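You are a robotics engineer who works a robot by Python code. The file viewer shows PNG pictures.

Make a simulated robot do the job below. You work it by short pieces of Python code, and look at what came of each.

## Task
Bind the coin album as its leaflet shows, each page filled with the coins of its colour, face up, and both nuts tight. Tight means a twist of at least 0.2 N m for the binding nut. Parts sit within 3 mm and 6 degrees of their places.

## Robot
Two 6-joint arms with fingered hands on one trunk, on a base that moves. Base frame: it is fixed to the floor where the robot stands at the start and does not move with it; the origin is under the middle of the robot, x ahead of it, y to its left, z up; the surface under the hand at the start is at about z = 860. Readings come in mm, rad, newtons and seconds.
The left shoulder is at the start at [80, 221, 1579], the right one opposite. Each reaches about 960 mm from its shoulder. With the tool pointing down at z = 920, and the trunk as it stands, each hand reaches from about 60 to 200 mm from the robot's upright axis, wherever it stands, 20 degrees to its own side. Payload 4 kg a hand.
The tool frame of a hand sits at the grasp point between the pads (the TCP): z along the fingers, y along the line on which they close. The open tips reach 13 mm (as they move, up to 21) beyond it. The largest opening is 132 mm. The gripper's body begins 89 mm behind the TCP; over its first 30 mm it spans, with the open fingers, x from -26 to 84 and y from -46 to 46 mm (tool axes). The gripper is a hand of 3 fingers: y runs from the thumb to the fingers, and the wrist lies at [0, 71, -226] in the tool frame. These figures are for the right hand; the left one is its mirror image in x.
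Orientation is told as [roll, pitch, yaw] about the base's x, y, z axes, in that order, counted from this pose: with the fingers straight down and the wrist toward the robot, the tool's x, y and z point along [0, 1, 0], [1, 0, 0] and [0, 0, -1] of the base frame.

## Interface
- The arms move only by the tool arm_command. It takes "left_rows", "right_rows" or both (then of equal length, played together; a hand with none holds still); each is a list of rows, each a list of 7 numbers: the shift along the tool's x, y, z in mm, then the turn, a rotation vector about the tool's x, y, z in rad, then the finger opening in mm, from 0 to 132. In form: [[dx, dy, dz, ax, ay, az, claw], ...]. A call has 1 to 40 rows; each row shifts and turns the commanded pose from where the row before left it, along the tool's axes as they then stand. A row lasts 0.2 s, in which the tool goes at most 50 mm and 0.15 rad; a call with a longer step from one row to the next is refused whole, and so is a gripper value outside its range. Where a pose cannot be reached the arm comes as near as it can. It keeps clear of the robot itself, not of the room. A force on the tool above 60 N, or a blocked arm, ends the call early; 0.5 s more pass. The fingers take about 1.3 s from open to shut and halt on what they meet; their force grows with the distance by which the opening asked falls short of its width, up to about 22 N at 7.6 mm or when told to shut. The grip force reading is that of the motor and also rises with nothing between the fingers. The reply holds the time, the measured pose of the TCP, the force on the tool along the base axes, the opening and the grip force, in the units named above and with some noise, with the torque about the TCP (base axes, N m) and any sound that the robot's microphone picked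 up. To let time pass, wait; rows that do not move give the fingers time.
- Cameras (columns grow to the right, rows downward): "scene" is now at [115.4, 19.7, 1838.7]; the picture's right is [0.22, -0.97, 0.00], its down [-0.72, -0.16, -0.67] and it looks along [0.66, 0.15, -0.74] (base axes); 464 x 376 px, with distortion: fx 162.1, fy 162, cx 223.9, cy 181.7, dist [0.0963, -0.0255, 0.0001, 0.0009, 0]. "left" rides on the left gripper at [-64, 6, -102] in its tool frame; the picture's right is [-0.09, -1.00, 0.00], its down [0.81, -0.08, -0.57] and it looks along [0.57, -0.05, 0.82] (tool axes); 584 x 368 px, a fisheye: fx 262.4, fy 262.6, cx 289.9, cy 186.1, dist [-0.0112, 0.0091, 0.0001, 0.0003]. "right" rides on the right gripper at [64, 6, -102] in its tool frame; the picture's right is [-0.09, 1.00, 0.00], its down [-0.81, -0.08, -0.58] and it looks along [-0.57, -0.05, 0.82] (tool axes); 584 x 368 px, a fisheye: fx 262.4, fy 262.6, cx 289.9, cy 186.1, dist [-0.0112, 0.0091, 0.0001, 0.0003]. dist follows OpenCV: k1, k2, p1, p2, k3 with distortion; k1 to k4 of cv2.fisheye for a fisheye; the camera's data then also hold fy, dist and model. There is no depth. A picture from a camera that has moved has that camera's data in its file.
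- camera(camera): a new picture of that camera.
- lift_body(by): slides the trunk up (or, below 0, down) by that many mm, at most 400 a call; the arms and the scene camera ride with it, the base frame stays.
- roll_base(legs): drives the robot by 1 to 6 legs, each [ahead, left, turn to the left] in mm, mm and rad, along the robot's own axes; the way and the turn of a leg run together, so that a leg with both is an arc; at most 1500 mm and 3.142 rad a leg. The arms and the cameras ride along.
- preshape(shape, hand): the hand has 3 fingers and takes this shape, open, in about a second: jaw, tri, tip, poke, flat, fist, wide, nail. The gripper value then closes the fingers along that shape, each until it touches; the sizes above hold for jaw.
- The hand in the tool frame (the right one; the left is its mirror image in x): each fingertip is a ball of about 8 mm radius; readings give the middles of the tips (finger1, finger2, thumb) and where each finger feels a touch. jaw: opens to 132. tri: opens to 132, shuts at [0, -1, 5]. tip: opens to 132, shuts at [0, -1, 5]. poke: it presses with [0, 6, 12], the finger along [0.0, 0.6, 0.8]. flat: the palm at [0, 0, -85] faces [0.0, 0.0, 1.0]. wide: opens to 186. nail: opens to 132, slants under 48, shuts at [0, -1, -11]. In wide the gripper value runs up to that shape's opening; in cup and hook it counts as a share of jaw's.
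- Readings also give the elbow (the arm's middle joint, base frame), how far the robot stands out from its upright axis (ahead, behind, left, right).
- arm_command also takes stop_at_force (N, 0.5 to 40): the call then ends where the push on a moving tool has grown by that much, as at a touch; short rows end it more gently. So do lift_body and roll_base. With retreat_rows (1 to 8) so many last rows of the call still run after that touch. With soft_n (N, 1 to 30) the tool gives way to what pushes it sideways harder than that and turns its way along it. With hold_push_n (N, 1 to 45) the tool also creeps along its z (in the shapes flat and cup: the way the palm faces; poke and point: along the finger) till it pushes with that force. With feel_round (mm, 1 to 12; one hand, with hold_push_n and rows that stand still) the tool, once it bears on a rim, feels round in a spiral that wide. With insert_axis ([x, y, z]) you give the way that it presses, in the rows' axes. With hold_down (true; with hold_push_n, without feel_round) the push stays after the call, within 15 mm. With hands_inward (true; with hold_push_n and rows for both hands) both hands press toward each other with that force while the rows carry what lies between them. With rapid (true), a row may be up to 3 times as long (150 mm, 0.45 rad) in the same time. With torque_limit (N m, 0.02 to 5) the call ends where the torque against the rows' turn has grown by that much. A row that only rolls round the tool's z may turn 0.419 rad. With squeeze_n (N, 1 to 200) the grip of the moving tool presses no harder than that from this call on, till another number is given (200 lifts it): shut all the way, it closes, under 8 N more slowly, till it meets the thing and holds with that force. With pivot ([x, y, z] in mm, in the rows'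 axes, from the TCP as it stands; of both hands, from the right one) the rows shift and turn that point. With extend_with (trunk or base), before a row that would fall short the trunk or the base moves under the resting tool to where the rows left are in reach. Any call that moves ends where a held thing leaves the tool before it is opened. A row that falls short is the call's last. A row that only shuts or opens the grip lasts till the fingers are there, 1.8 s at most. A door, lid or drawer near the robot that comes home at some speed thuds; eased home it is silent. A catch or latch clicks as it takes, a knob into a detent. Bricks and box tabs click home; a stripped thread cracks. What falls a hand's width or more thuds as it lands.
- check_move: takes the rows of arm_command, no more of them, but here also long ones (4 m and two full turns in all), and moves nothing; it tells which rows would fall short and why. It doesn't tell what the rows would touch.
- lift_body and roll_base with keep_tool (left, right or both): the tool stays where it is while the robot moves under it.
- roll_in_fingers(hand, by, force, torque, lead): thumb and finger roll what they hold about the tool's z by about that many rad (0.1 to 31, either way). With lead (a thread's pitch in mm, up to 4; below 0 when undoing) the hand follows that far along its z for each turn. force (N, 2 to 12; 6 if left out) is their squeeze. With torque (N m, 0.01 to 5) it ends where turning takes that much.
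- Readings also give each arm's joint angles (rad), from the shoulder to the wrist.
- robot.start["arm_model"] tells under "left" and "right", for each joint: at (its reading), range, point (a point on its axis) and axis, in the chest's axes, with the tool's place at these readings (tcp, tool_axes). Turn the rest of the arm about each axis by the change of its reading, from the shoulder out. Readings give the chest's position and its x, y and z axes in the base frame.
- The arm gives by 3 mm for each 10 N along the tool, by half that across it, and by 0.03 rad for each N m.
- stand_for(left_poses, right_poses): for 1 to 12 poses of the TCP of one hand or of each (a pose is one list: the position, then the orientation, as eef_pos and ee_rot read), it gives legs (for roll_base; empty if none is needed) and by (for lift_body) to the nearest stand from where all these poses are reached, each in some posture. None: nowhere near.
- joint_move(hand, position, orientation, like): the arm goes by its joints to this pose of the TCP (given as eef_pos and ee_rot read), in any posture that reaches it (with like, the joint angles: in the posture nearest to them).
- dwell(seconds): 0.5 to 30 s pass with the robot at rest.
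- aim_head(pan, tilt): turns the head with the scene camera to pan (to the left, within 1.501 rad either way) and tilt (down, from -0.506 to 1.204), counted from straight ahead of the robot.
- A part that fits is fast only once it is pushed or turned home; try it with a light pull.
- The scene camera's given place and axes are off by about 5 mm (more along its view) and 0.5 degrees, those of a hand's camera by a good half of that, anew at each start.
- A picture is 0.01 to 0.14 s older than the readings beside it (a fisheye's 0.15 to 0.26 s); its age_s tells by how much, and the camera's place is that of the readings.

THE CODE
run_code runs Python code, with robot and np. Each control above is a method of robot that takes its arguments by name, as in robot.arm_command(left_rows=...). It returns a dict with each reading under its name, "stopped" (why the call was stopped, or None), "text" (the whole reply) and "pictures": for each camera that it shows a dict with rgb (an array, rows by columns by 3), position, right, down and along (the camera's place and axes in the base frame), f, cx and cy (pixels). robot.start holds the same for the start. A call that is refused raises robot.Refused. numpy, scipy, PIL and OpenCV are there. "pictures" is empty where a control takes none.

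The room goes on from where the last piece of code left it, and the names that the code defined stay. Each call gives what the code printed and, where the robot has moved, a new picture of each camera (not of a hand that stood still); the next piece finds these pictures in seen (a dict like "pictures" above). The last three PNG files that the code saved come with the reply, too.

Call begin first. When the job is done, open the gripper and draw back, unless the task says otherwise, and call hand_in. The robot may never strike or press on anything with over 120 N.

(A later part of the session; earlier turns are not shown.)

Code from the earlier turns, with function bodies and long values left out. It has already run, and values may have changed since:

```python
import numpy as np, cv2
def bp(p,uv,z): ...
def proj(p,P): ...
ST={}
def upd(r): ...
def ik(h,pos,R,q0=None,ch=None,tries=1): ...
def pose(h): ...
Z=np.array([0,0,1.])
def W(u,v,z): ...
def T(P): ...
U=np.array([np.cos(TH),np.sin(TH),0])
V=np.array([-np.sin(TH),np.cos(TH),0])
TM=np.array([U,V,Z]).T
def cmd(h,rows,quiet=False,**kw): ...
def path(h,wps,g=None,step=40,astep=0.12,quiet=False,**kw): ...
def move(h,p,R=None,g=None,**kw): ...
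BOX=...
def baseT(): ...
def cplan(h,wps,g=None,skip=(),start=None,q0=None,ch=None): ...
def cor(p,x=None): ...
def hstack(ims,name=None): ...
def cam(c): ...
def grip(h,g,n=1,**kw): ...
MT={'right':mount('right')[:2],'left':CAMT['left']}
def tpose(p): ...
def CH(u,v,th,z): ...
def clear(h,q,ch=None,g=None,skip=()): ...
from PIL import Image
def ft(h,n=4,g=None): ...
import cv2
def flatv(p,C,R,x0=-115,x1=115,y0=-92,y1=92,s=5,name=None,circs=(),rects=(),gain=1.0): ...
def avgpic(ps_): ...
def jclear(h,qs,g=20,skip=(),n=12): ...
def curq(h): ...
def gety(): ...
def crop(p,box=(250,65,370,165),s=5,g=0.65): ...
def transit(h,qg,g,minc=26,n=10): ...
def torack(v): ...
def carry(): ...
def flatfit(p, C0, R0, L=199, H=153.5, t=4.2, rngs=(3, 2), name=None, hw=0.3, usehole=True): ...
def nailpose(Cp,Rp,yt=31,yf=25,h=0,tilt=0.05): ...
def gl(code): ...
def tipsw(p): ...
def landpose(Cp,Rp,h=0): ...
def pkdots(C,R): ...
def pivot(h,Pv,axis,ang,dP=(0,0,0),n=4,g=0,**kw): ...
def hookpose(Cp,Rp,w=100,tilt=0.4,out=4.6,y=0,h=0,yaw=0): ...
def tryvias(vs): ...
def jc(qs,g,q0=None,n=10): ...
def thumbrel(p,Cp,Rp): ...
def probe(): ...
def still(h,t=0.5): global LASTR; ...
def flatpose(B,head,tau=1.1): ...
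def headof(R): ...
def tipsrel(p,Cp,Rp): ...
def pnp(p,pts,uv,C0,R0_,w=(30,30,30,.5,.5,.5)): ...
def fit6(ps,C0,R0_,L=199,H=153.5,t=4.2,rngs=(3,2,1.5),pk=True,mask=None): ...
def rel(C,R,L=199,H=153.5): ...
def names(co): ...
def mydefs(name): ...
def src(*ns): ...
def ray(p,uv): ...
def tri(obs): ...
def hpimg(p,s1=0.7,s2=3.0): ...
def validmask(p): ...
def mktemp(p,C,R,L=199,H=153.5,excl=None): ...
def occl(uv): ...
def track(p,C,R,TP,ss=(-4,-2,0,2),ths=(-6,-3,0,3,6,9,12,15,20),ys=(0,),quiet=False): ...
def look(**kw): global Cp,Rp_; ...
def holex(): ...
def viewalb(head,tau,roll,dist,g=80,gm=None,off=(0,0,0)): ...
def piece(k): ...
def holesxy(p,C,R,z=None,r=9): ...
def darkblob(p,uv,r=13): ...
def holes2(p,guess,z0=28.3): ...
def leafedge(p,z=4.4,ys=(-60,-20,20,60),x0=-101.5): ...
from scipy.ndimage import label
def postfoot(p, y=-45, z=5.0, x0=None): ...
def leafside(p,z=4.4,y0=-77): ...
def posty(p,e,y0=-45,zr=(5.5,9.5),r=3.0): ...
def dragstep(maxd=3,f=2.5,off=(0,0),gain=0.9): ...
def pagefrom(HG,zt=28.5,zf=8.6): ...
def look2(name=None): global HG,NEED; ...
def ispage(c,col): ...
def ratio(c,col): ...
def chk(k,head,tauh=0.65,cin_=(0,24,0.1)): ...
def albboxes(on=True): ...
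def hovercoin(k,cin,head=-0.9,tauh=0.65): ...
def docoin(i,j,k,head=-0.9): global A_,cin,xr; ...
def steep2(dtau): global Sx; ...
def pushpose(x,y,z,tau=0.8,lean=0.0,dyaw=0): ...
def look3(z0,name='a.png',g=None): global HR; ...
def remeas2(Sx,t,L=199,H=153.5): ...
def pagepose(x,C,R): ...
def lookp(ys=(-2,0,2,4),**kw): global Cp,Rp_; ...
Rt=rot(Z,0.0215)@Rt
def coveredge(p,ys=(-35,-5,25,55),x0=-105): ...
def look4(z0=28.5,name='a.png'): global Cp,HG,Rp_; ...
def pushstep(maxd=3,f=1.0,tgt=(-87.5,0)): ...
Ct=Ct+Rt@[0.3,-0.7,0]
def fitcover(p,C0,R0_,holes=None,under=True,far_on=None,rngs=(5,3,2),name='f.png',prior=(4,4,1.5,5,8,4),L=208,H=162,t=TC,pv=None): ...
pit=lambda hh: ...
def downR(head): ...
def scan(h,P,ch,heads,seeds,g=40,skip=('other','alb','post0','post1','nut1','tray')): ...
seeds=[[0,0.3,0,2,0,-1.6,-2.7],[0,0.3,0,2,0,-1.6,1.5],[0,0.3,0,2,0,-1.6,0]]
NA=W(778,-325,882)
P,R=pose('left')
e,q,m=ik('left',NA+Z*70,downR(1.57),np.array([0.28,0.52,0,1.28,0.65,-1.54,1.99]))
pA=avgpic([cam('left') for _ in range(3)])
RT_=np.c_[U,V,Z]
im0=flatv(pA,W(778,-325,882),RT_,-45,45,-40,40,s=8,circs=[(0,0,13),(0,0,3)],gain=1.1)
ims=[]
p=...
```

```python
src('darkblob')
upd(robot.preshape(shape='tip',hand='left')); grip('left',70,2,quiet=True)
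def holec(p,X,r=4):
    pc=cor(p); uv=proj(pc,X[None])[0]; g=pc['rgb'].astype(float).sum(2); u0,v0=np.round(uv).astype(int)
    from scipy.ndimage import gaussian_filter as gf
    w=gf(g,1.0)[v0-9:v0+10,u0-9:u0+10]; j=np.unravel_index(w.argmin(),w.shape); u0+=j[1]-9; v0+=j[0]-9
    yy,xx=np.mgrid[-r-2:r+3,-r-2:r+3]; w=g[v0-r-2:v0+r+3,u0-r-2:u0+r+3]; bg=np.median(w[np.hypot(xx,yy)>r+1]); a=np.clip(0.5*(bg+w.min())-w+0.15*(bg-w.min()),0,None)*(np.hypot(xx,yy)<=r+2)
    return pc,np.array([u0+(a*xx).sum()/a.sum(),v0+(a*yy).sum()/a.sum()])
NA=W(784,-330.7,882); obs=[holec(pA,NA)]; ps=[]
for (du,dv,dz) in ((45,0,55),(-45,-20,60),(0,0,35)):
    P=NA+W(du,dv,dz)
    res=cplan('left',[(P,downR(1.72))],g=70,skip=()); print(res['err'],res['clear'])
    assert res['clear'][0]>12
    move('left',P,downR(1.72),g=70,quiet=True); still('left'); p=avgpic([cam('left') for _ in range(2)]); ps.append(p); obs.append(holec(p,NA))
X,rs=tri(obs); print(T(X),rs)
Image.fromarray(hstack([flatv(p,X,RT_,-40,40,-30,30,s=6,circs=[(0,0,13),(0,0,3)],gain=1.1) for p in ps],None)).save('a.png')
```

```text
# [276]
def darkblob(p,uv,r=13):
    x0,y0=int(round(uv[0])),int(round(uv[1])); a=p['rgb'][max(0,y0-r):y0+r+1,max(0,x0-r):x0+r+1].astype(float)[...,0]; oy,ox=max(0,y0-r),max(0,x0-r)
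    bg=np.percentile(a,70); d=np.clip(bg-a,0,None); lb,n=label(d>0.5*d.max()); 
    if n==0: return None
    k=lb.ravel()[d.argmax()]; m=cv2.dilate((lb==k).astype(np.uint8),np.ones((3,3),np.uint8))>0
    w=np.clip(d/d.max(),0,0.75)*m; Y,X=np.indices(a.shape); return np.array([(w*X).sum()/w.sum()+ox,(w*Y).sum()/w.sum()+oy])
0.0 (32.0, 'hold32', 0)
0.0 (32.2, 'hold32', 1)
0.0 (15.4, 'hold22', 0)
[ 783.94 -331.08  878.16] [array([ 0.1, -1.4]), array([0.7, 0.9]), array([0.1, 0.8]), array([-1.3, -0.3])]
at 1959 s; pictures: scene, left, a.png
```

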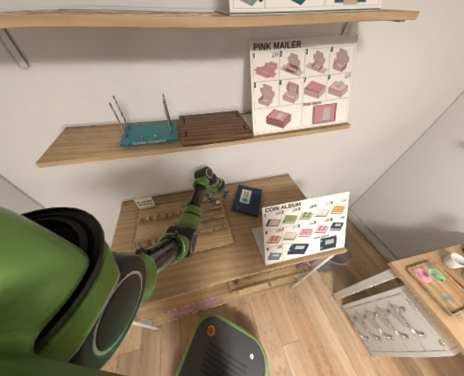

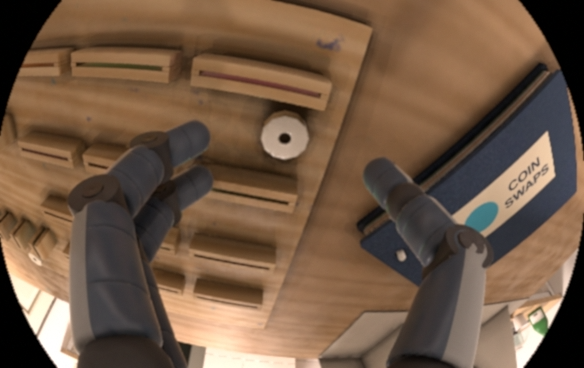

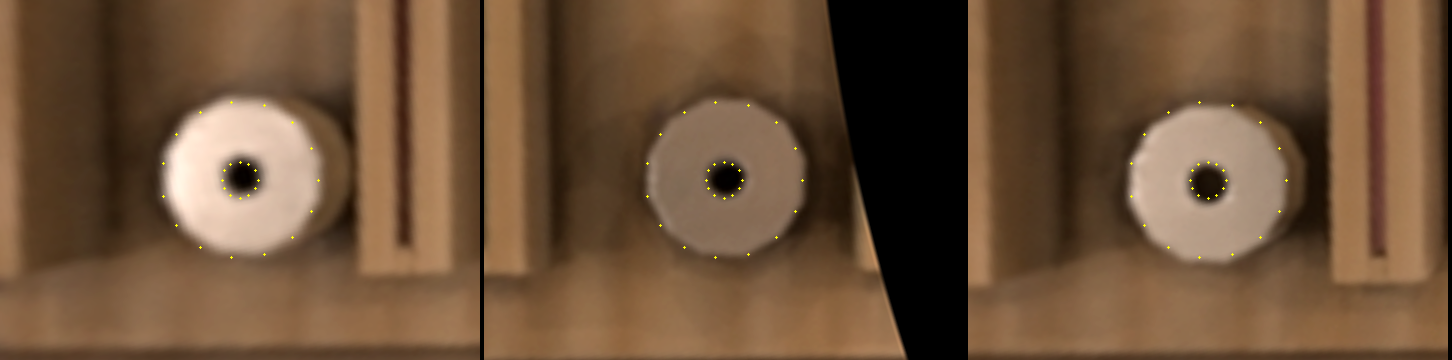

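```python
NA=W(783.9,-331.0,879); RN=downR(1.72)
def intool(p,X):
    tp,tR=tpose(p); return tR.T@(X-tp)
def nutrel(NX,n=3):
    out=[]
    for i in range(n):
        p=still('left'); pc,uv=holec(p,NX); X=np.array(bp(pc,uv,NX[2])).reshape(-1)[:3]; out.append(np.r_[X,intool(p,X)])
    out=np.array(out); print('nut',np.round(T(out[:,:3].mean(0)),1),'in tool',np.round(out[:,3:],1).tolist()); return out[:,:3].mean(0),out[:,3:].mean(0),p
move('left',NA+Z*28-RN[:,1]*1.4,RN,g=38,quiet=True); grip('left',38,2,quiet=True)
X,xt,p=nutrel(NA)
print(np.round(ST['left_fingertips'],1))
Image.fromarray(crop(p,(190,70,400,270),s=4,g=0.8)).save('a.png')
```

```text
nut [ 785.7 -331.   879. ] in tool [[-2.4, 2.1, 29.1], [-2.6, 2.0, 29.1], [-2.6, 2.0, 29.1]]
[[-11.3  28.1   5.4]
 [ 11.8  26.9   4.7]
 [ -0.3 -27.6   3.9]]
at 1962 s; pictures: scene, left, a.png
```

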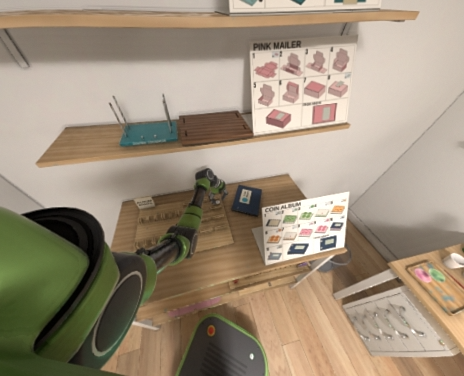

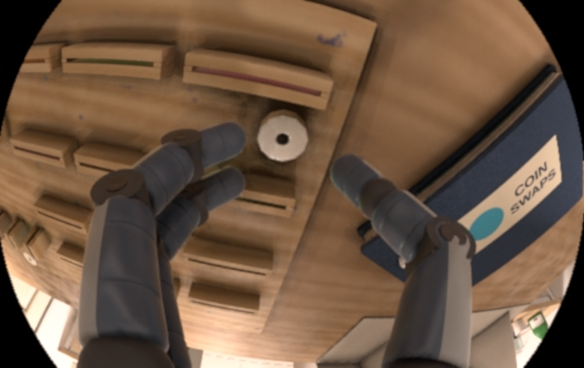

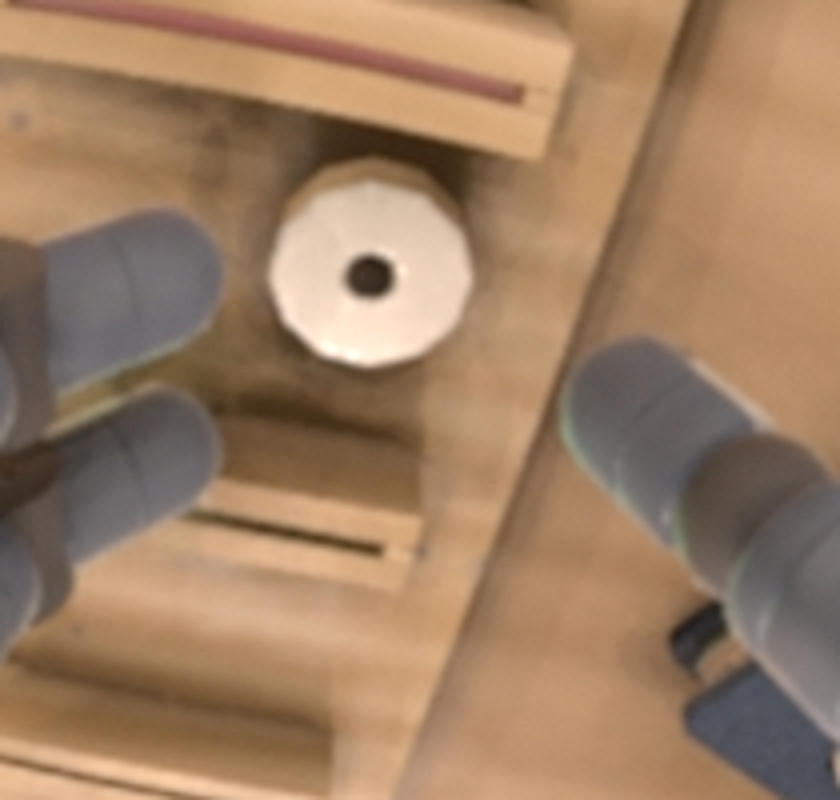

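```python
cmd('left',[[-2.2,0.5,6,0,0,0,38],[0,0,8,0,0,0,38]],quiet=True)
X,xt,p=nutrel(W(785.3,-331,879),2)
r=cmd('left',[[0,0,2,0,0,0,38]]*8,stop_at_force=2.0)
print(r['text'][:900])
X,xt,p=nutrel(W(785.3,-331,879),2)
print(T(pose('left')[0]),ft('left',2)[0])
Image.fromarray(crop(p,(190,70,400,270),s=4,g=0.8)).save('a.png')
```

```text
nut [ 784.  -332.3  879. ] in tool [[-0.6, 1.1, 15.9], [-0.4, 1.1, 15.9]]
t=1965.6 left T=[ 785.2 -331.9  883.9] rpy=[-0.0, -0.009, 1.728] F=[0.2 0.1 0. ] w=38.5 gf=0.0 STOP stopped in row 8 (left hand): the force on the tool changed by as much as was asked; the commanded pose now li
t: 1965.6
left_eef_pos: [832.8, 181.9, 883.9]
left_ee_rot: [0.0, -0.009, 2.343]
left_contact_force: [0.1, 0.2, 0.0]
left_wrist_torque: [0.01, -0.01, -0.02]
left_width: 38.5
left_gripper_force: 0.0
left_shape: tip
left_fingertips: [[-11.3, 28.1, 5.4], [11.8, 28.0, 6.2], [-0.3, -27.6, 3.9]]
left_joint angles: [0.246, 0.51, 0.0, 1.086, 0.613, -1.258, 2.014]
left_elbow: [446.7, 149.6, 1143.4]
right_eef_pos: [286.0, -630.9, 978.0]
right_ee_rot: [-0.127, -0.041, 0.649]
right_contact_force: [0.4, -0.2, -0.1]
right_wrist_torque: [-0.01, -0.01, -0.02]
right_width: 29.5
right_gripper_force: 0.0
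right_shape: jaw
right_fingertips: [[11.8, 22.1, 6.1], [-12.0, 22.8, 5.4], [-0.2, -23.9, 3.7]]
right_joint angles: [1.225, -0.305, 0.0, 2.356, -0.588, -1.686, -2.014]
right_elbow: [210.4, -272.9, 1080.1]
left joints allow a turn about the tool's z of: [1.047, -0.698]
trunk travel left (down, up): [-702.0, 1
nut [ 783.9 -330.8  879. ] in tool [[-0.5, 1.5, 6.2], [-0.2, 0.7, 6.2]]
[ 785.39 -331.59  884.1 ] [ 0.04 -0.01 -0.11]
at 1968 s; pictures: scene, left, a.png
```

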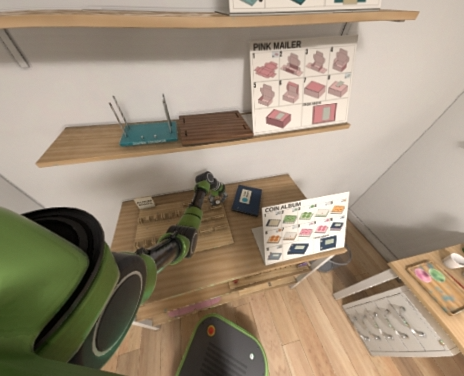

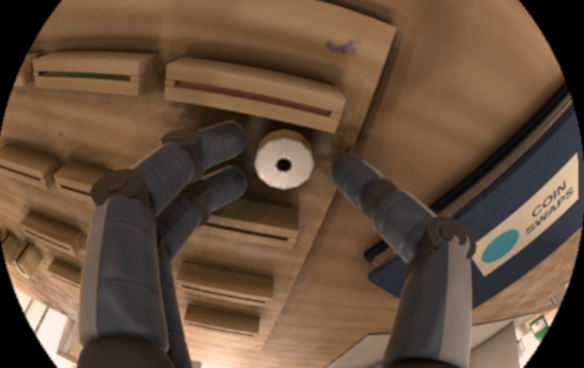

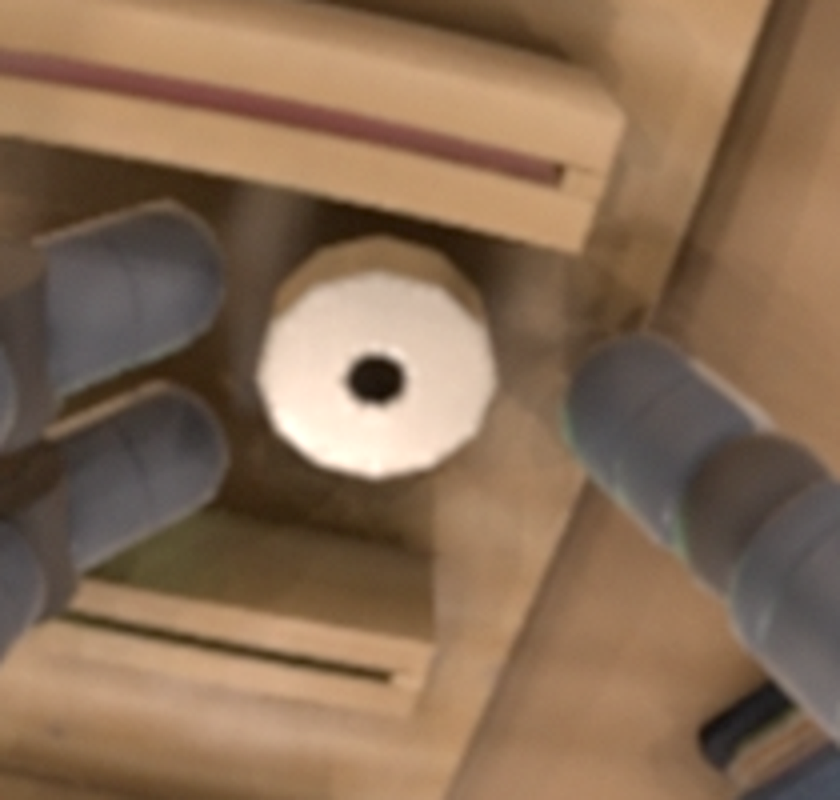

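```python
cmd('left',[[0,0,0.5,0,0,0,38]],quiet=True)
r=grip('left',0,3,squeeze_n=6); print(r['text'][:700])
X,xt,p=nutrel(W(785.3,-331,879),2)
print(T(pose('left')[0]),ft('left',2)[0])
Image.fromarray(crop(p,(190,70,400,270),s=4,g=0.8)).save('a.png')
```

```text
t=1969.4 left T=[ 785.  -328.1  883.7] rpy=[-0.002, -0.01, 1.726] F=[-0.3  0.5  2.5] w=23.1 gf=0.0  left_touch=[None, [10.7, 13.2, 13.9], [-1.9, -30.4, 13.3]]
t: 1969.4
left_eef_pos: [830.5, 184.9, 883.7]
left_ee_rot: [-0.002, -0.01, 2.341]
left_contact_force: [0.4, 0.5, 2.2]
left_mean force: [-0.58, 0.25, 2.48]
left_wrist_torque: [0.0, 0.01, 0.0]
left_width: 23.1
left_gripper_force: 0.0
left_shape: tip
left_fingertips: [[-12.9, 10.2, 6.2], [11.9, 14.5, 5.9], [-0.3, -27.6, 3.9]]
left_touch: [-, [10.7, 13.2, 13.9], [-1.9, -30.4, 13.3]]
left_joint angles: [0.25, 0.51, 0.0, 1.086, 0.613, -1.262, 2.011]
left_elbow: [450.8, 153.1, 1139.8]
right_eef_pos: [285.9, -630.9, 978.0]
right_ee_rot: [-0.127, -0.041, 0.649]
right_contact_force: [-0.9, 0.2, -0.1]
right_mean force: [0.13, 0.1, 0.09]
right_wrist_torque: [0.0, 0.03, 0.01]
right_width: 29.5
right_grip
nut [ 786.5 -327.2  879. ] in tool [[-6.8, 1.7, 6.2], [1.0, 6.1, 5.3]]
[ 785.54 -331.21  883.6 ] [ 0.86 -0.28  1.25]
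at 1971 s; pictures: scene, left, a.png
```

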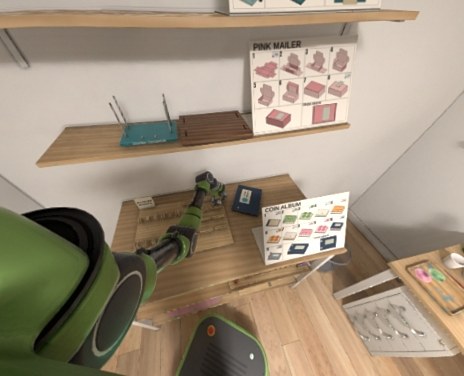

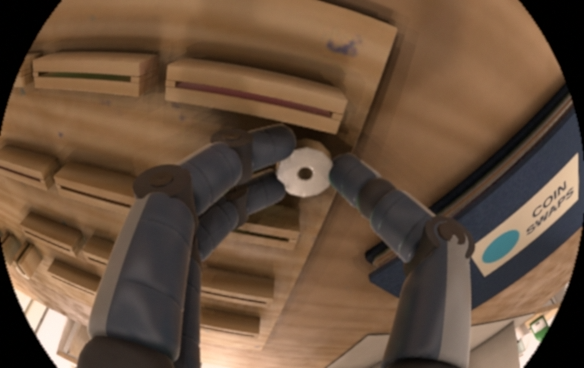

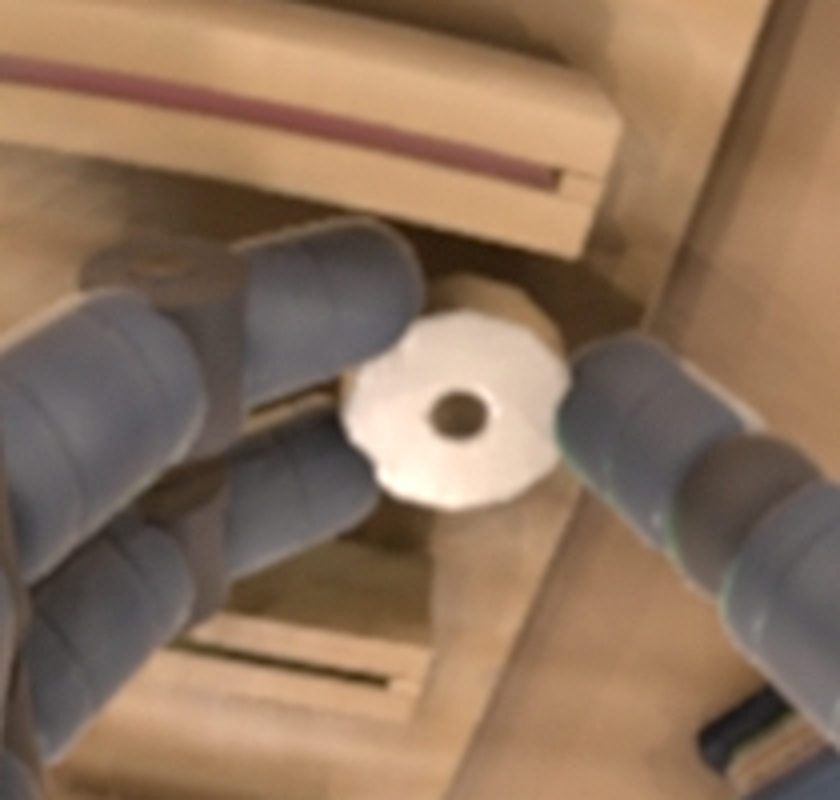

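```python
print(ST['left_fingertips'],ST.get('left_touch'))
grip('left',42,3,quiet=True)
cmd('left',[[0,0,-2,0,0,0,42]],quiet=True)
X,xt,p=nutrel(W(784,-337,879),2)
print(T(pose('left')[0]),ft('left',2)[0],ST['left_fingertips'])
Image.fromarray(crop(p,(190,70,400,270),s=4,g=0.8)).save('a.png')
```

```text
[[-11.8, 5.4, 5.1], [12.2, 7.7, 4.8], [-0.3, -26.8, 3.3]] [[-7.0, 2.3, 5.7], [6.0, 3.0, 5.4], [0.3, -20.4, 5.0]]
nut [ 782.1 -341.6  879. ] in tool [[3.0, -8.7, 7.6], [3.4, -9.0, 7.7]]
[ 785.01 -331.08  885.  ] [ 0.04  0.01 -0.09] [[-11.8, 29.2, 5.1], [12.0, 29.6, 4.5], [0.0, -30.7, 3.4]]
at 1976 s; pictures: scene, left, a.png
```

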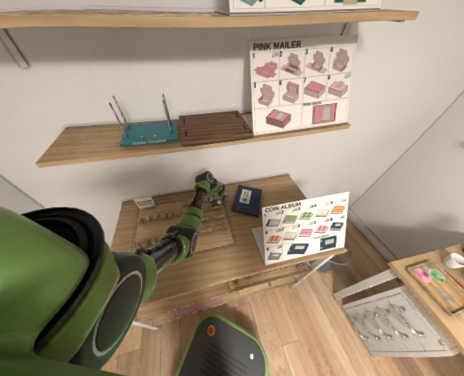

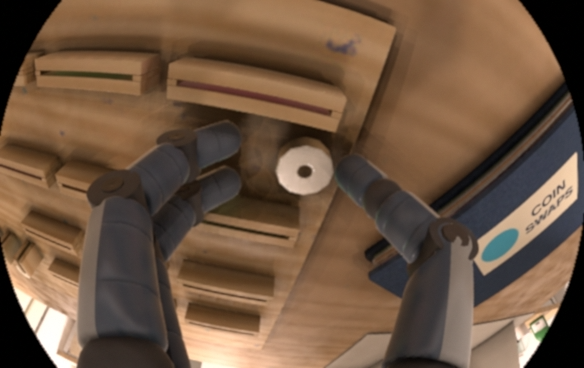

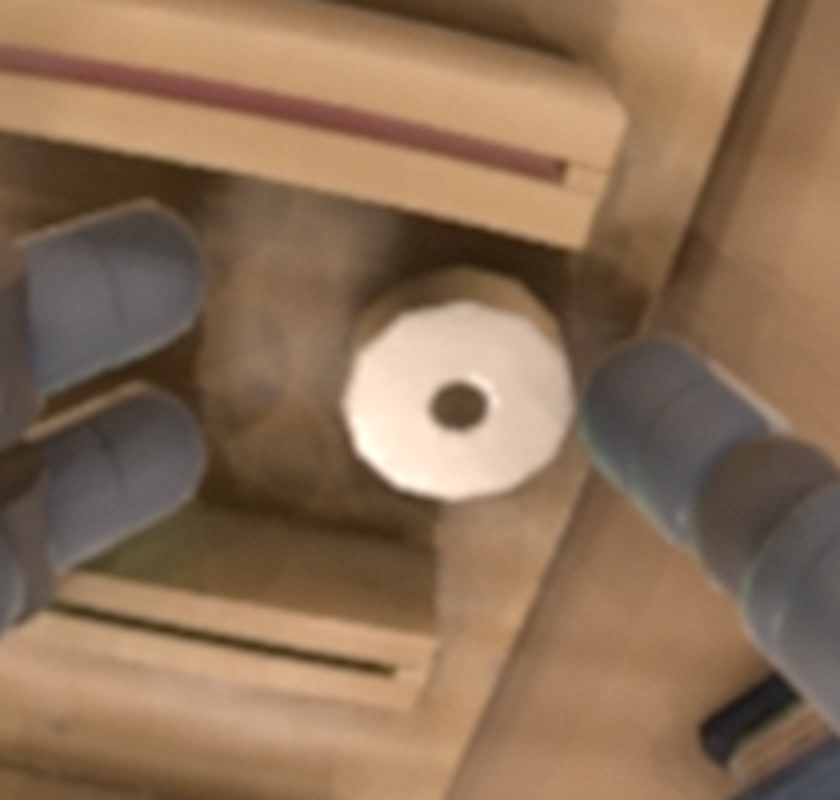

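```python
cmd('left',[[1.2,-5,0,0,0,0,42],[1.2,-5.2,0.6,0,0,0,42]],quiet=True)
grip('left',34,2,quiet=True)
X,xt,p=nutrel(W(782.1,-341.6,879),2)
print(T(pose('left')[0]),ft('left',2)[0],ST['left_fingertips'],ST.get('left_touch'))
def tipover(p,box=(190,70,400,270),s=4,extra=()):
    pc=cor(p); im=crop(p,box,s=s,g=0.8).copy(); tp,tR=tpose(p)
    for X,r in list(zip(tipsw(p),(8,8,9)))+list(extra):
        d=X-np.array(pc['position']); a=np.cross(d,tR[:,1]); a/=np.linalg.norm(a); b=np.cross(d,a); b/=np.linalg.norm(b)
        for uv in proj(pc,np.array([X+r*(np.cos(t)*a+np.sin(t)*b) for t in np.linspace(0,6.28,24)])):
            cv2.circle(im,(int((uv[0]+.5-box[0])*s),int((uv[1]+.5-box[1])*s)),1,(255,255,0),-1)
    return im
Image.fromarray(tipover(p)).save('a.png')
```

```text
nut [ 781.5 -340.6  879. ] in tool [[1.1, 1.6, 6.2], [1.1, 1.6, 6.2]]
[ 786.24 -341.13  885.4 ] [-0.02 -0.06 -0.12] [[-11.1, 24.9, 4.9], [12.8, 24.9, 4.9], [0.0, -26.2, 3.9]] [[-10.8, 29.7, 14.5], None, None]
at 1980 s; pictures: scene, left, a.png
```

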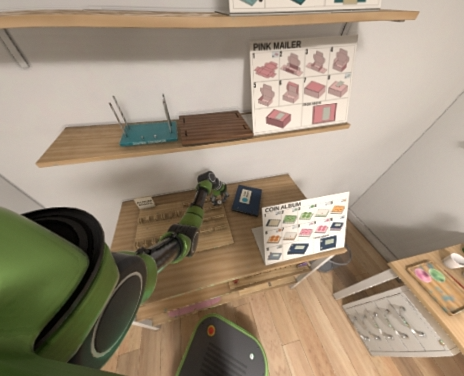

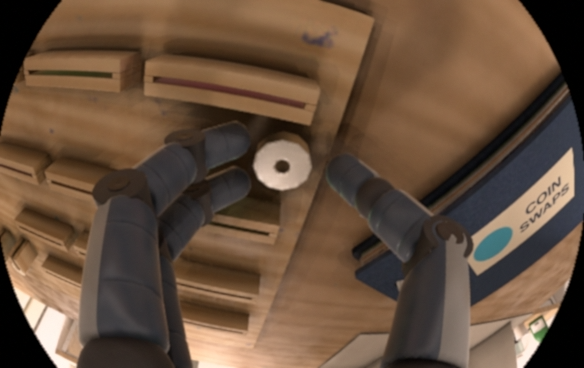

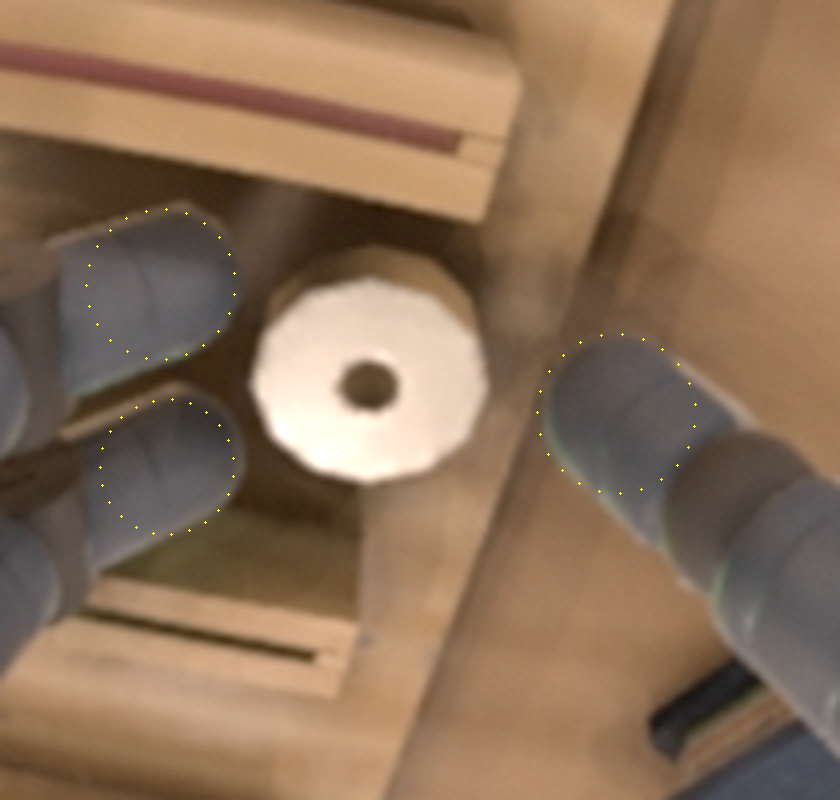

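```python
cmd('left',[[0.5,0,-0.6,0,0,0,34]],quiet=True)
print(ST.get('left_touch'))
r=grip('left',0,8,squeeze_n=6)
X,xt,p=nutrel(W(781.5,-340.6,879),2)
print(T(pose('left')[0]),ft('left',2)[0],ST['left_fingertips'],ST.get('left_touch'),ST['left_width'],ST['left_gripper_force'])
Image.fromarray(tipover(p)).save('a.png')
```

```text
[[-10.8, 29.7, 14.5], None, None]
t=1983.2 left T=[ 786.1 -341.3  885.4] rpy=[0.0, -0.006, 1.727] F=[-0.1 -0.  -0.1] w=17.6 gf=6.1  left_touch=[[-6.7, 10.5, 4.1], [7.2, 9.7, 4.9], [0.5, -11.3, 3.7]]
nut [ 780.9 -342.8  879. ] in tool [[2.0, -0.5, 6.2], [1.7, -0.1, 6.2]]
[ 786.13 -341.3   885.4 ] [-0.04 -0.09 -0.04] [[-11.7, 16.1, 5.0], [12.5, 15.1, 4.5], [0.0, -17.9, 4.3]] [[-6.6, 10.6, 5.1], [6.7, 11.3, 5.0], [-0.5, -11.1, 3.9]] 17.3 6.4
at 1985 s; pictures: scene, left, a.png
```

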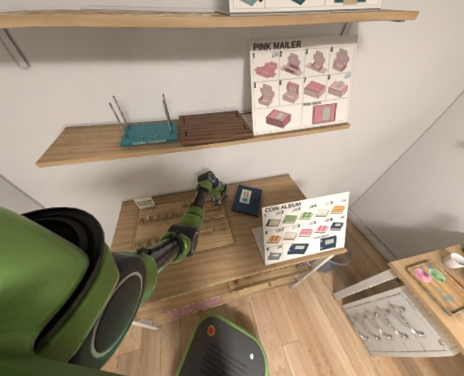

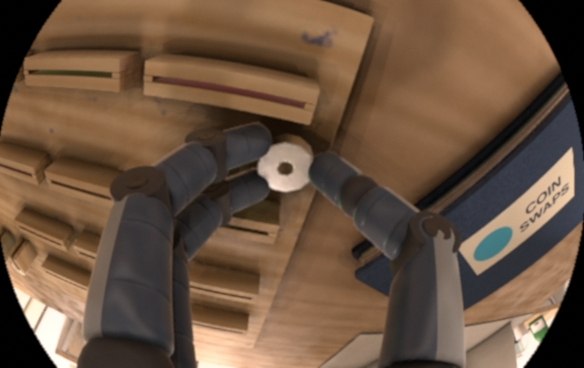

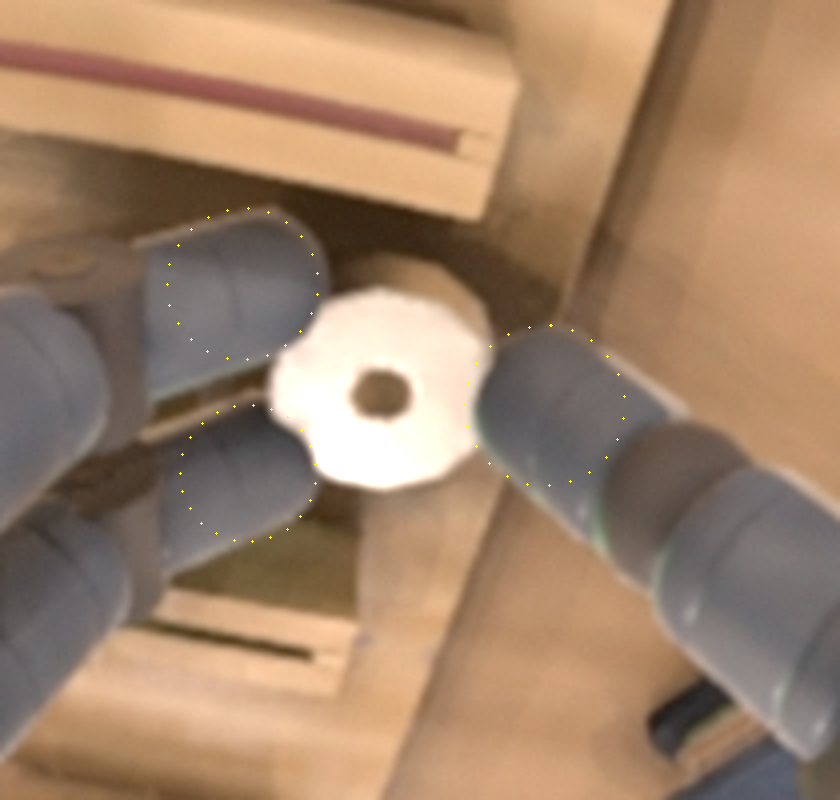

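```python
pOn=p
r=cmd('left',[[0,0,-4,0,0,0,0]]*2+[[0,0,-8,0,0,0,0]]*5)
still('left'); p=avgpic([cam('left') for _ in range(4)])
def toolv(p,z,c=(0,0),w=20,s=14,circs=((0,0,13),(0,0,3)),gain=1.0):
    tp,tR=tpose(p); return flatv(p,tp+tR@[c[0],c[1],z],tR@np.diag([1,-1,-1]),-w,w,-w,w,s=s,circs=circs,gain=gain)
Image.fromarray(hstack([toolv(pOn,3.7),toolv(p,3.7)],None)).save('a.png')
print(ST['left_fingertips'],ST.get('left_touch'),ST['left_width'])
```

```text
t=1987.4 left T=[ 783.5 -341.7  934. ] rpy=[0.0, -0.006, 1.727] F=[ 0.   0.  -0.3] w=17.7 gf=5.8  left_touch=[[-7.3, 11.0, 5.0], [7.5, 10.4, 4.7], [0.4, -11.3, 3.9]]
[[-11.7, 16.1, 5.0], [12.5, 15.1, 4.5], [0.0, -17.9, 4.3]] [[-7.1, 11.4, 5.2], [6.4, 10.9, 4.0], [0.8, -11.7, 3.5]] 17.7
at 1988 s; pictures: scene, left, a.png
```

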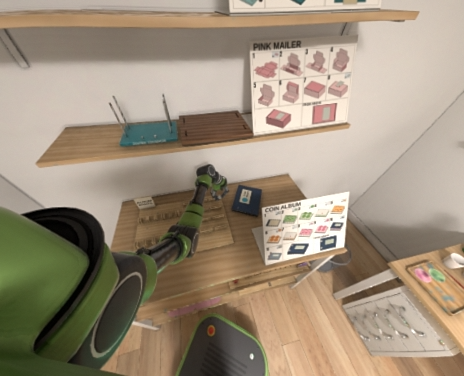

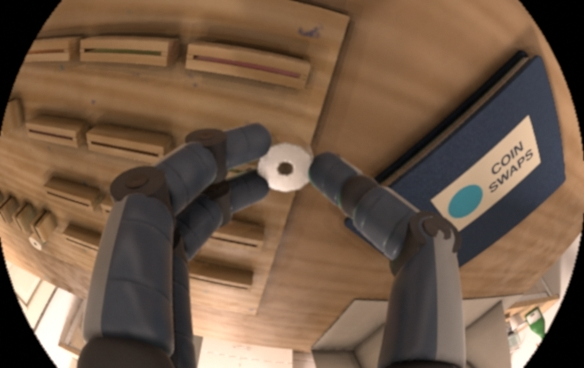

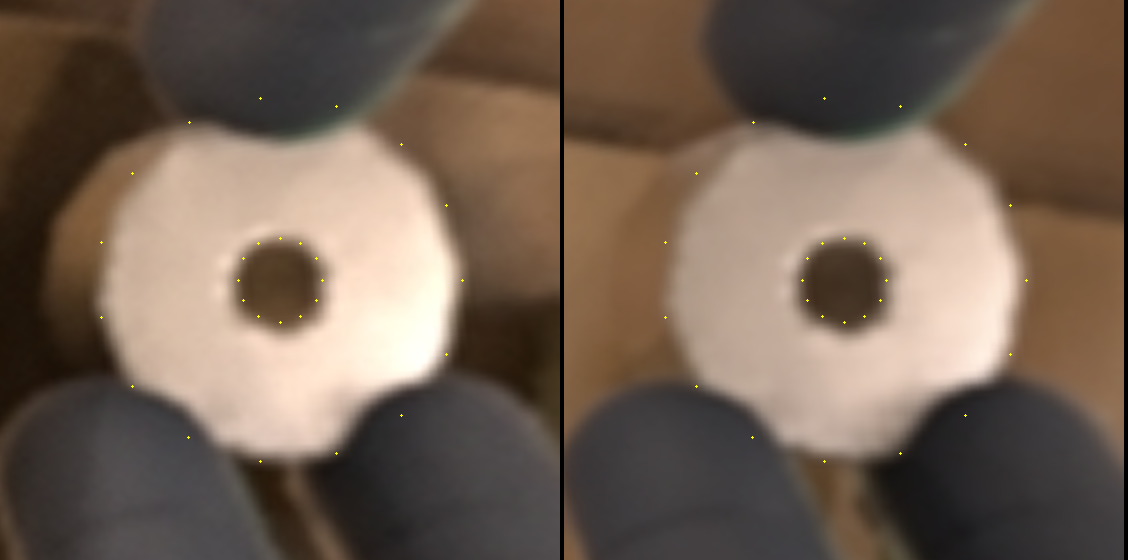

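```python
RN=downR(1.5); TIP=[Ct+Rt@[-87.5,y,25.3] for y in (45,-45)]
P,R=pose('left')
wps=[(P+Z*15,R),(TIP[0]+Z*58,RN)]
print(cplan('left',wps,g=18,skip=()))
path('left',wps,g=0,quiet=True,step=25)
still('left'); p=avgpic([cam('left') for _ in range(3)])
def postrel(p,X,name='a.png',s=16):
    tp,tR=tpose(p); Rv=tR@np.diag([1,-1,-1]); print('model tip in tool',np.round(intool(p,X),1))
    ims=[flatv(p,X+Z*dz,Rv,-15,15,-15,15,s=s,circs=[(0,0,r)],gain=1.2) for dz,r in ((0,2.0),(-7.8,3.1))]
    if name: Image.fromarray(hstack(ims,None)).save(name)
postrel(p,TIP[0])
```

```text
{'err': np.float64(0.0), 'margin': np.float64(0.6), 'clear': (43.9, 'hold22', 0), 'q': array([ 0.03,  0.52,  0.  ,  1.24,  0.6 , -1.4 ,  2.1 ]), 'jump': np.float64(0.04)}
model tip in tool [-2.5  2.3 58.9]
at 1990 s; pictures: scene, left, a.png
```

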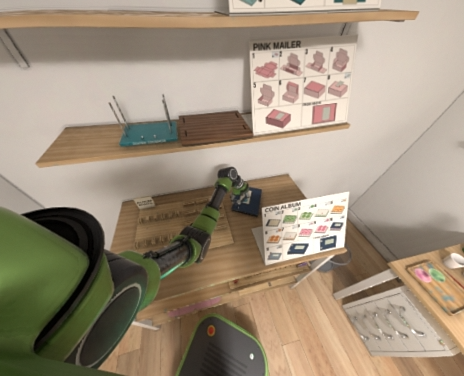

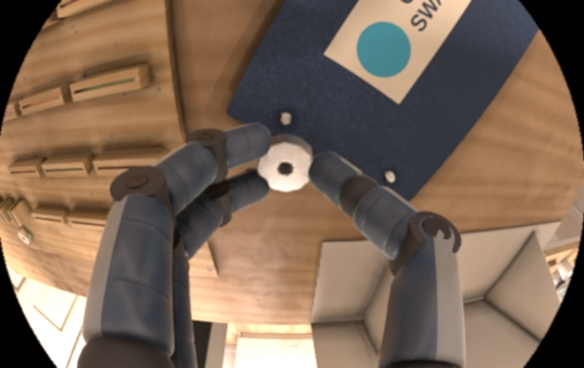

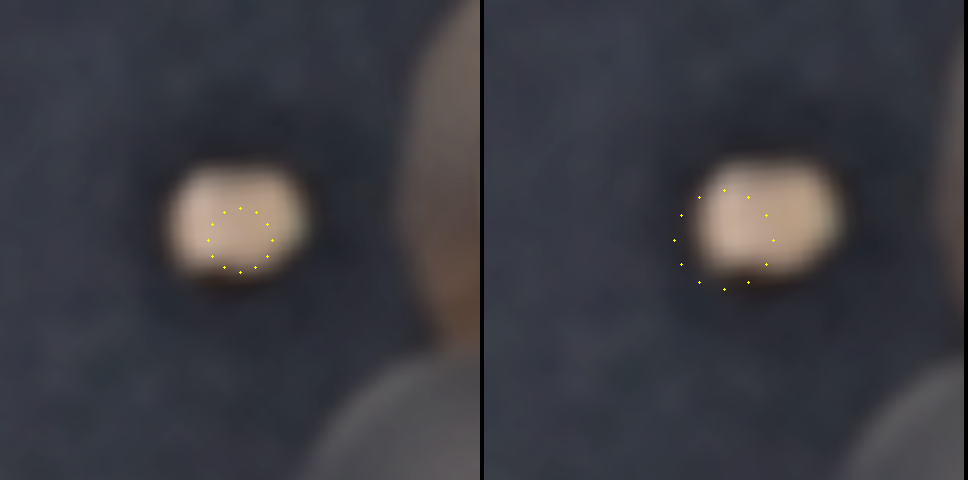

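```python
def postc(p,X,r=9):
    pc=cor(p); uv=proj(pc,X[None])[0]; u0,v0=np.round(uv).astype(int)
    if not(r<u0<584-r-1 and r<v0<368-r-1): return None
    a=pc['rgb'][v0-r-4:v0+r+5,u0-r-4:u0+r+5,0].astype(float); bg=np.percentile(a,25); hi=a[r-1:r+10,r-1:r+10].max()
    lb,n=label(a>bg+0.35*(hi-bg)); Y,Xx=np.indices(a.shape); best=None
    for k in range(1,n+1):
        m=lb==k
        if m[0].any() or m[-1].any() or m[:,0].any() or m[:,-1].any() or m.sum()<25: continue
        m=cv2.dilate(m.astype(np.uint8),np.ones((3,3),np.uint8))>0; w=np.clip((a-bg)/(0.7*(hi-bg)),0,1)*m
        best=np.array([(w*Xx).sum()/w.sum()+u0-r-4,(w*Y).sum()/w.sum()+v0-r-4])
    return None if best is None else (pc,best)
MID=[t-Z*4.3 for t in TIP]; OB=[[],[]]
def addobs(p):
    for i in (0,1):
        o=postc(p,MID[i])
        if o is not None: OB[i].append(o); X=np.array(bp(*o,MID[i][2])).reshape(-1)[:3]; print(i,np.round(T(X),1),'tool',np.round(intool(p,X),1))
addobs(p)
for (dx,dy,dz) in ((45,0,30),(0,-35,60),(20,30,45),(22,0,20)):
    P=TIP[0]+Z*dz+RN[:,0]*dx+RN[:,1]*dy
    res=cplan('left',[(P,RN)],g=18,skip=('post0','post1')); assert res['clear'][0]>8 and res['err']<1,res
    move('left',P,RN,g=0,quiet=True,step=20); still('left'); p=avgpic([cam('left') for _ in range(2)]); addobs(p)
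for i in (0,1):
    if len(OB[i])>1: X,rs=tri(OB[i]); print(i,T(X),rs)
postrel(p,TIP[0])
```

```text
0 [ 712.2 -442.4  885.8] tool [-1.2  1.  63.2]
1 [ 669.4 -522.   885.8] tool [ 35.7 -81.5  63.4]
0 [ 712.2 -443.9  885.8] tool [-46.1  -1.1  34.7]
1 [ 669.2 -524.2  885.8] tool [ -9.  -84.3  34.1]
0 [ 713.7 -443.4  885.8] tool [-1.4 33.8 64.7]
0 [ 714.1 -442.9  885.8] tool [-21.2 -29.3  50.4]
1 [ 671.  -523.2  885.8] tool [  15.9 -112.5   50.5]
0 [ 712.9 -442.7  885.8] tool [-24.9   0.2  27.4]
1 [ 669.6 -523.1  885.8] tool [ 12.6 -82.9  27.6]
0 [ 712.62 -443.11  884.39] [array([ 1.1, -1.4]), array([-1.7, -1.2]), array([0. , 0.8]), array([-0.4,  1.7]), array([ 0.7, -0.2])]
1 [ 671.73 -520.96  889.19] [array([ 0.8, -0.1]), array([-1.1, -1.7]), array([-0.1,  1.5]), array([0.2, 0.1])]
model tip in tool [-25.4   1.8  23.1]
at 1997 s; pictures: scene, left, a.png
```

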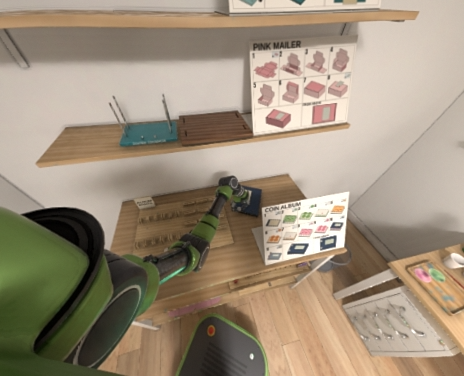

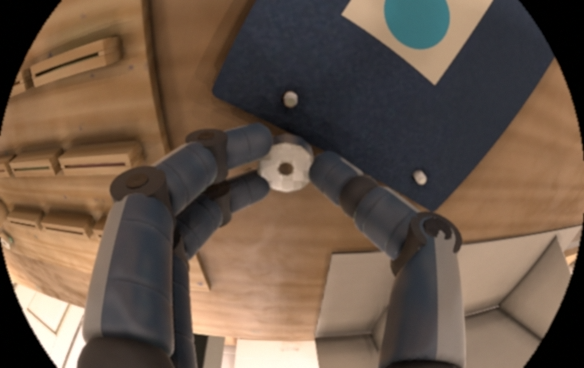

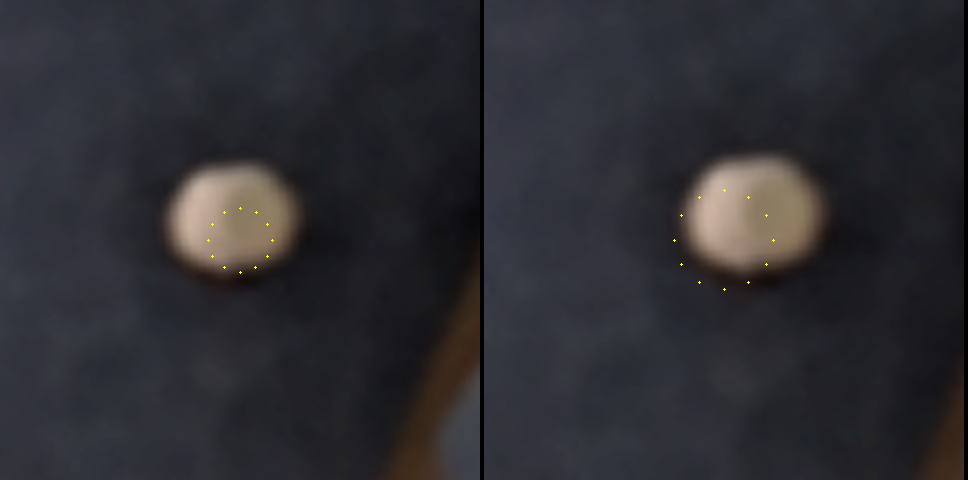

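```python
for i in range(3):
    p=still('left'); tp,tR=tpose(p); P,R=pose('left'); o=postc(p,MID[0]); X=np.array(bp(*o,885.5)).reshape(-1)[:3]
    print(T(P),T(tp),'post',T(X),'tool',intool(p,X),R.T@(X-P))
print(MT['left'][0], ST['chest position'])
```

```text
[ 690.33 -440.51  911.  ] [ 688.   -440.97  913.34] post [ 712.72 -442.52  885.5 ] tool [-24.81   0.28  27.81] [-22.48  -0.36  25.5 ]
[ 690.33 -440.51  911.  ] [ 688.   -440.97  913.34] post [ 712.74 -442.52  885.5 ] tool [-24.82   0.27  27.81] [-22.5   -0.35  25.5 ]
[ 690.33 -440.51  911.  ] [ 688.08 -441.02  913.34] post [ 712.78 -442.55  885.5 ] tool [-24.78   0.31  27.81] [-22.54  -0.37  25.5 ]
[ -64.75    6.52 -101.56] [159.9, -119.3, 1449.5]
at 1998 s; pictures: scene
```

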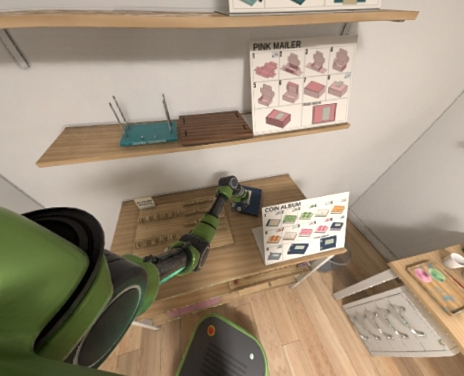

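```python
def rd(h='left',n=2):
    F,Tq,_,_=ft(h,n); P,R=pose(h)
    print('T',np.round(T(P),1),'F',np.round(T(F) if False else TM.T@F,2),'Tq',np.round(TM.T@Tq,3),'w',ST[h+'_width'],'gf',ST[h+'_gripper_force'],'tips',ST[h+'_fingertips'],'touch',ST.get(h+'_touch'))
cmd('left',[[-8.4,0,0,0,0,0,0]]*3+[[0,0,3,0,0,0,0]],quiet=True)
p=still('left'); o=postc(p,MID[1]); X=np.array(bp(*o,886.5)).reshape(-1)[:3]; print('post1 in tool',intool(p,X),T(tpose(p)[0]))
rd()
r=cmd('left',[[0,0,1,0,0,0,0]]*16,stop_at_force=2.0); print(r['stopped'])
rd()
p=still('left'); print(T(tpose(p)[0]))
Image.fromarray(hstack([toolv(p,3.7),crop(p,(220,100,360,240),s=4,g=0.8)],None)).save('a.png')
```

```text
Traceback (most recent call last):
  File "code377", line 5, in <module>
    p=still('left'); o=postc(p,MID[1]); X=np.array(bp(*o,886.5)).reshape(-1)[:3]; print('post1 in tool',intool(p,X),T(tpose(p)[0]))
                                                   ~~^^^^^^^^^^
TypeError: Value after * must be an iterable, not NoneType
at 2000 s; pictures: scene, left
```

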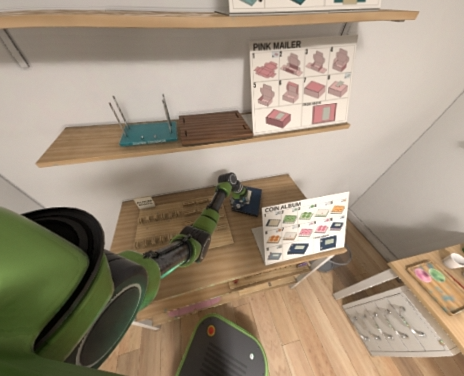

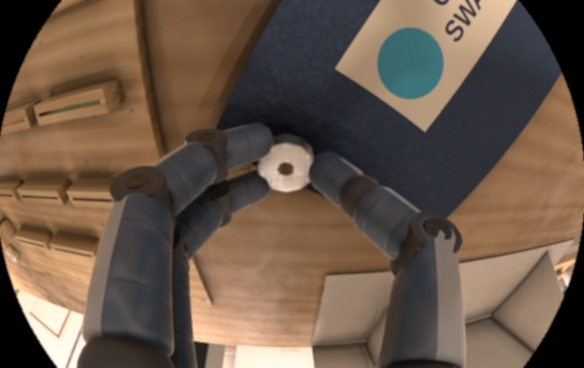

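```python
p=still('left'); print(T(tpose(p)[0]))
rd()
r=cmd('left',[[0,0,1,0,0,0,0]]*14,stop_at_force=2.0); print(r['stopped'])
rd()
p=still('left'); print(T(tpose(p)[0]))
Image.fromarray(hstack([toolv(p,3.7),crop(p,(220,100,360,240),s=4,g=0.8)],None)).save('a.png')
```

```text
[ 713.69 -443.73  908.59]
T [ 715.2 -442.6  907.5] F [-0.   -0.14 -0.07] Tq [ 0.01 -0.01 -0.04] w 17.3 gf 6.6 tips [[-12.2, 15.4, 4.3], [12.5, 15.1, 4.5], [-0.4, -18.1, 4.4]] touch [[-6.6, 11.5, 4.7], [7.1, 10.0, 5.1], [0.5, -10.5, 3.8]]
t=2003.7 left T=[ 715.2 -440.7  902.1] rpy=[0.0, 0.002, 1.499] F=[-1.  -0.7  0. ] w=16.6 gf=5.7 STOP stopped in row 8 (left hand): the force on the tool changed by as much as was asked; the commanded pose now li left_touch=[[-7.2, 10.9, 5.1], [7.7, 9.8, 5.5], [-0.6, -11.1, 4.0]]
stopped in row 8 (left hand): the force on the tool changed by as much as was asked; the commanded pose now lies on the row's line, as far along as the tool got
T [ 715.4 -440.9  902.1] F [-1.13  0.2   0.02] Tq [ 0.01  0.   -0.01] w 16.6 gf 5.9 tips [[-12.2, 15.4, 4.3], [12.5, 15.1, 4.5], [-0.4, -18.1, 4.4]] touch [[-6.3, 11.4, 4.8], [6.9, 10.2, 5.0], [0.5, -10.9, 4.4]]
[ 713.91 -444.    902.77]
at 2005 s; pictures: scene, left, a.png
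```

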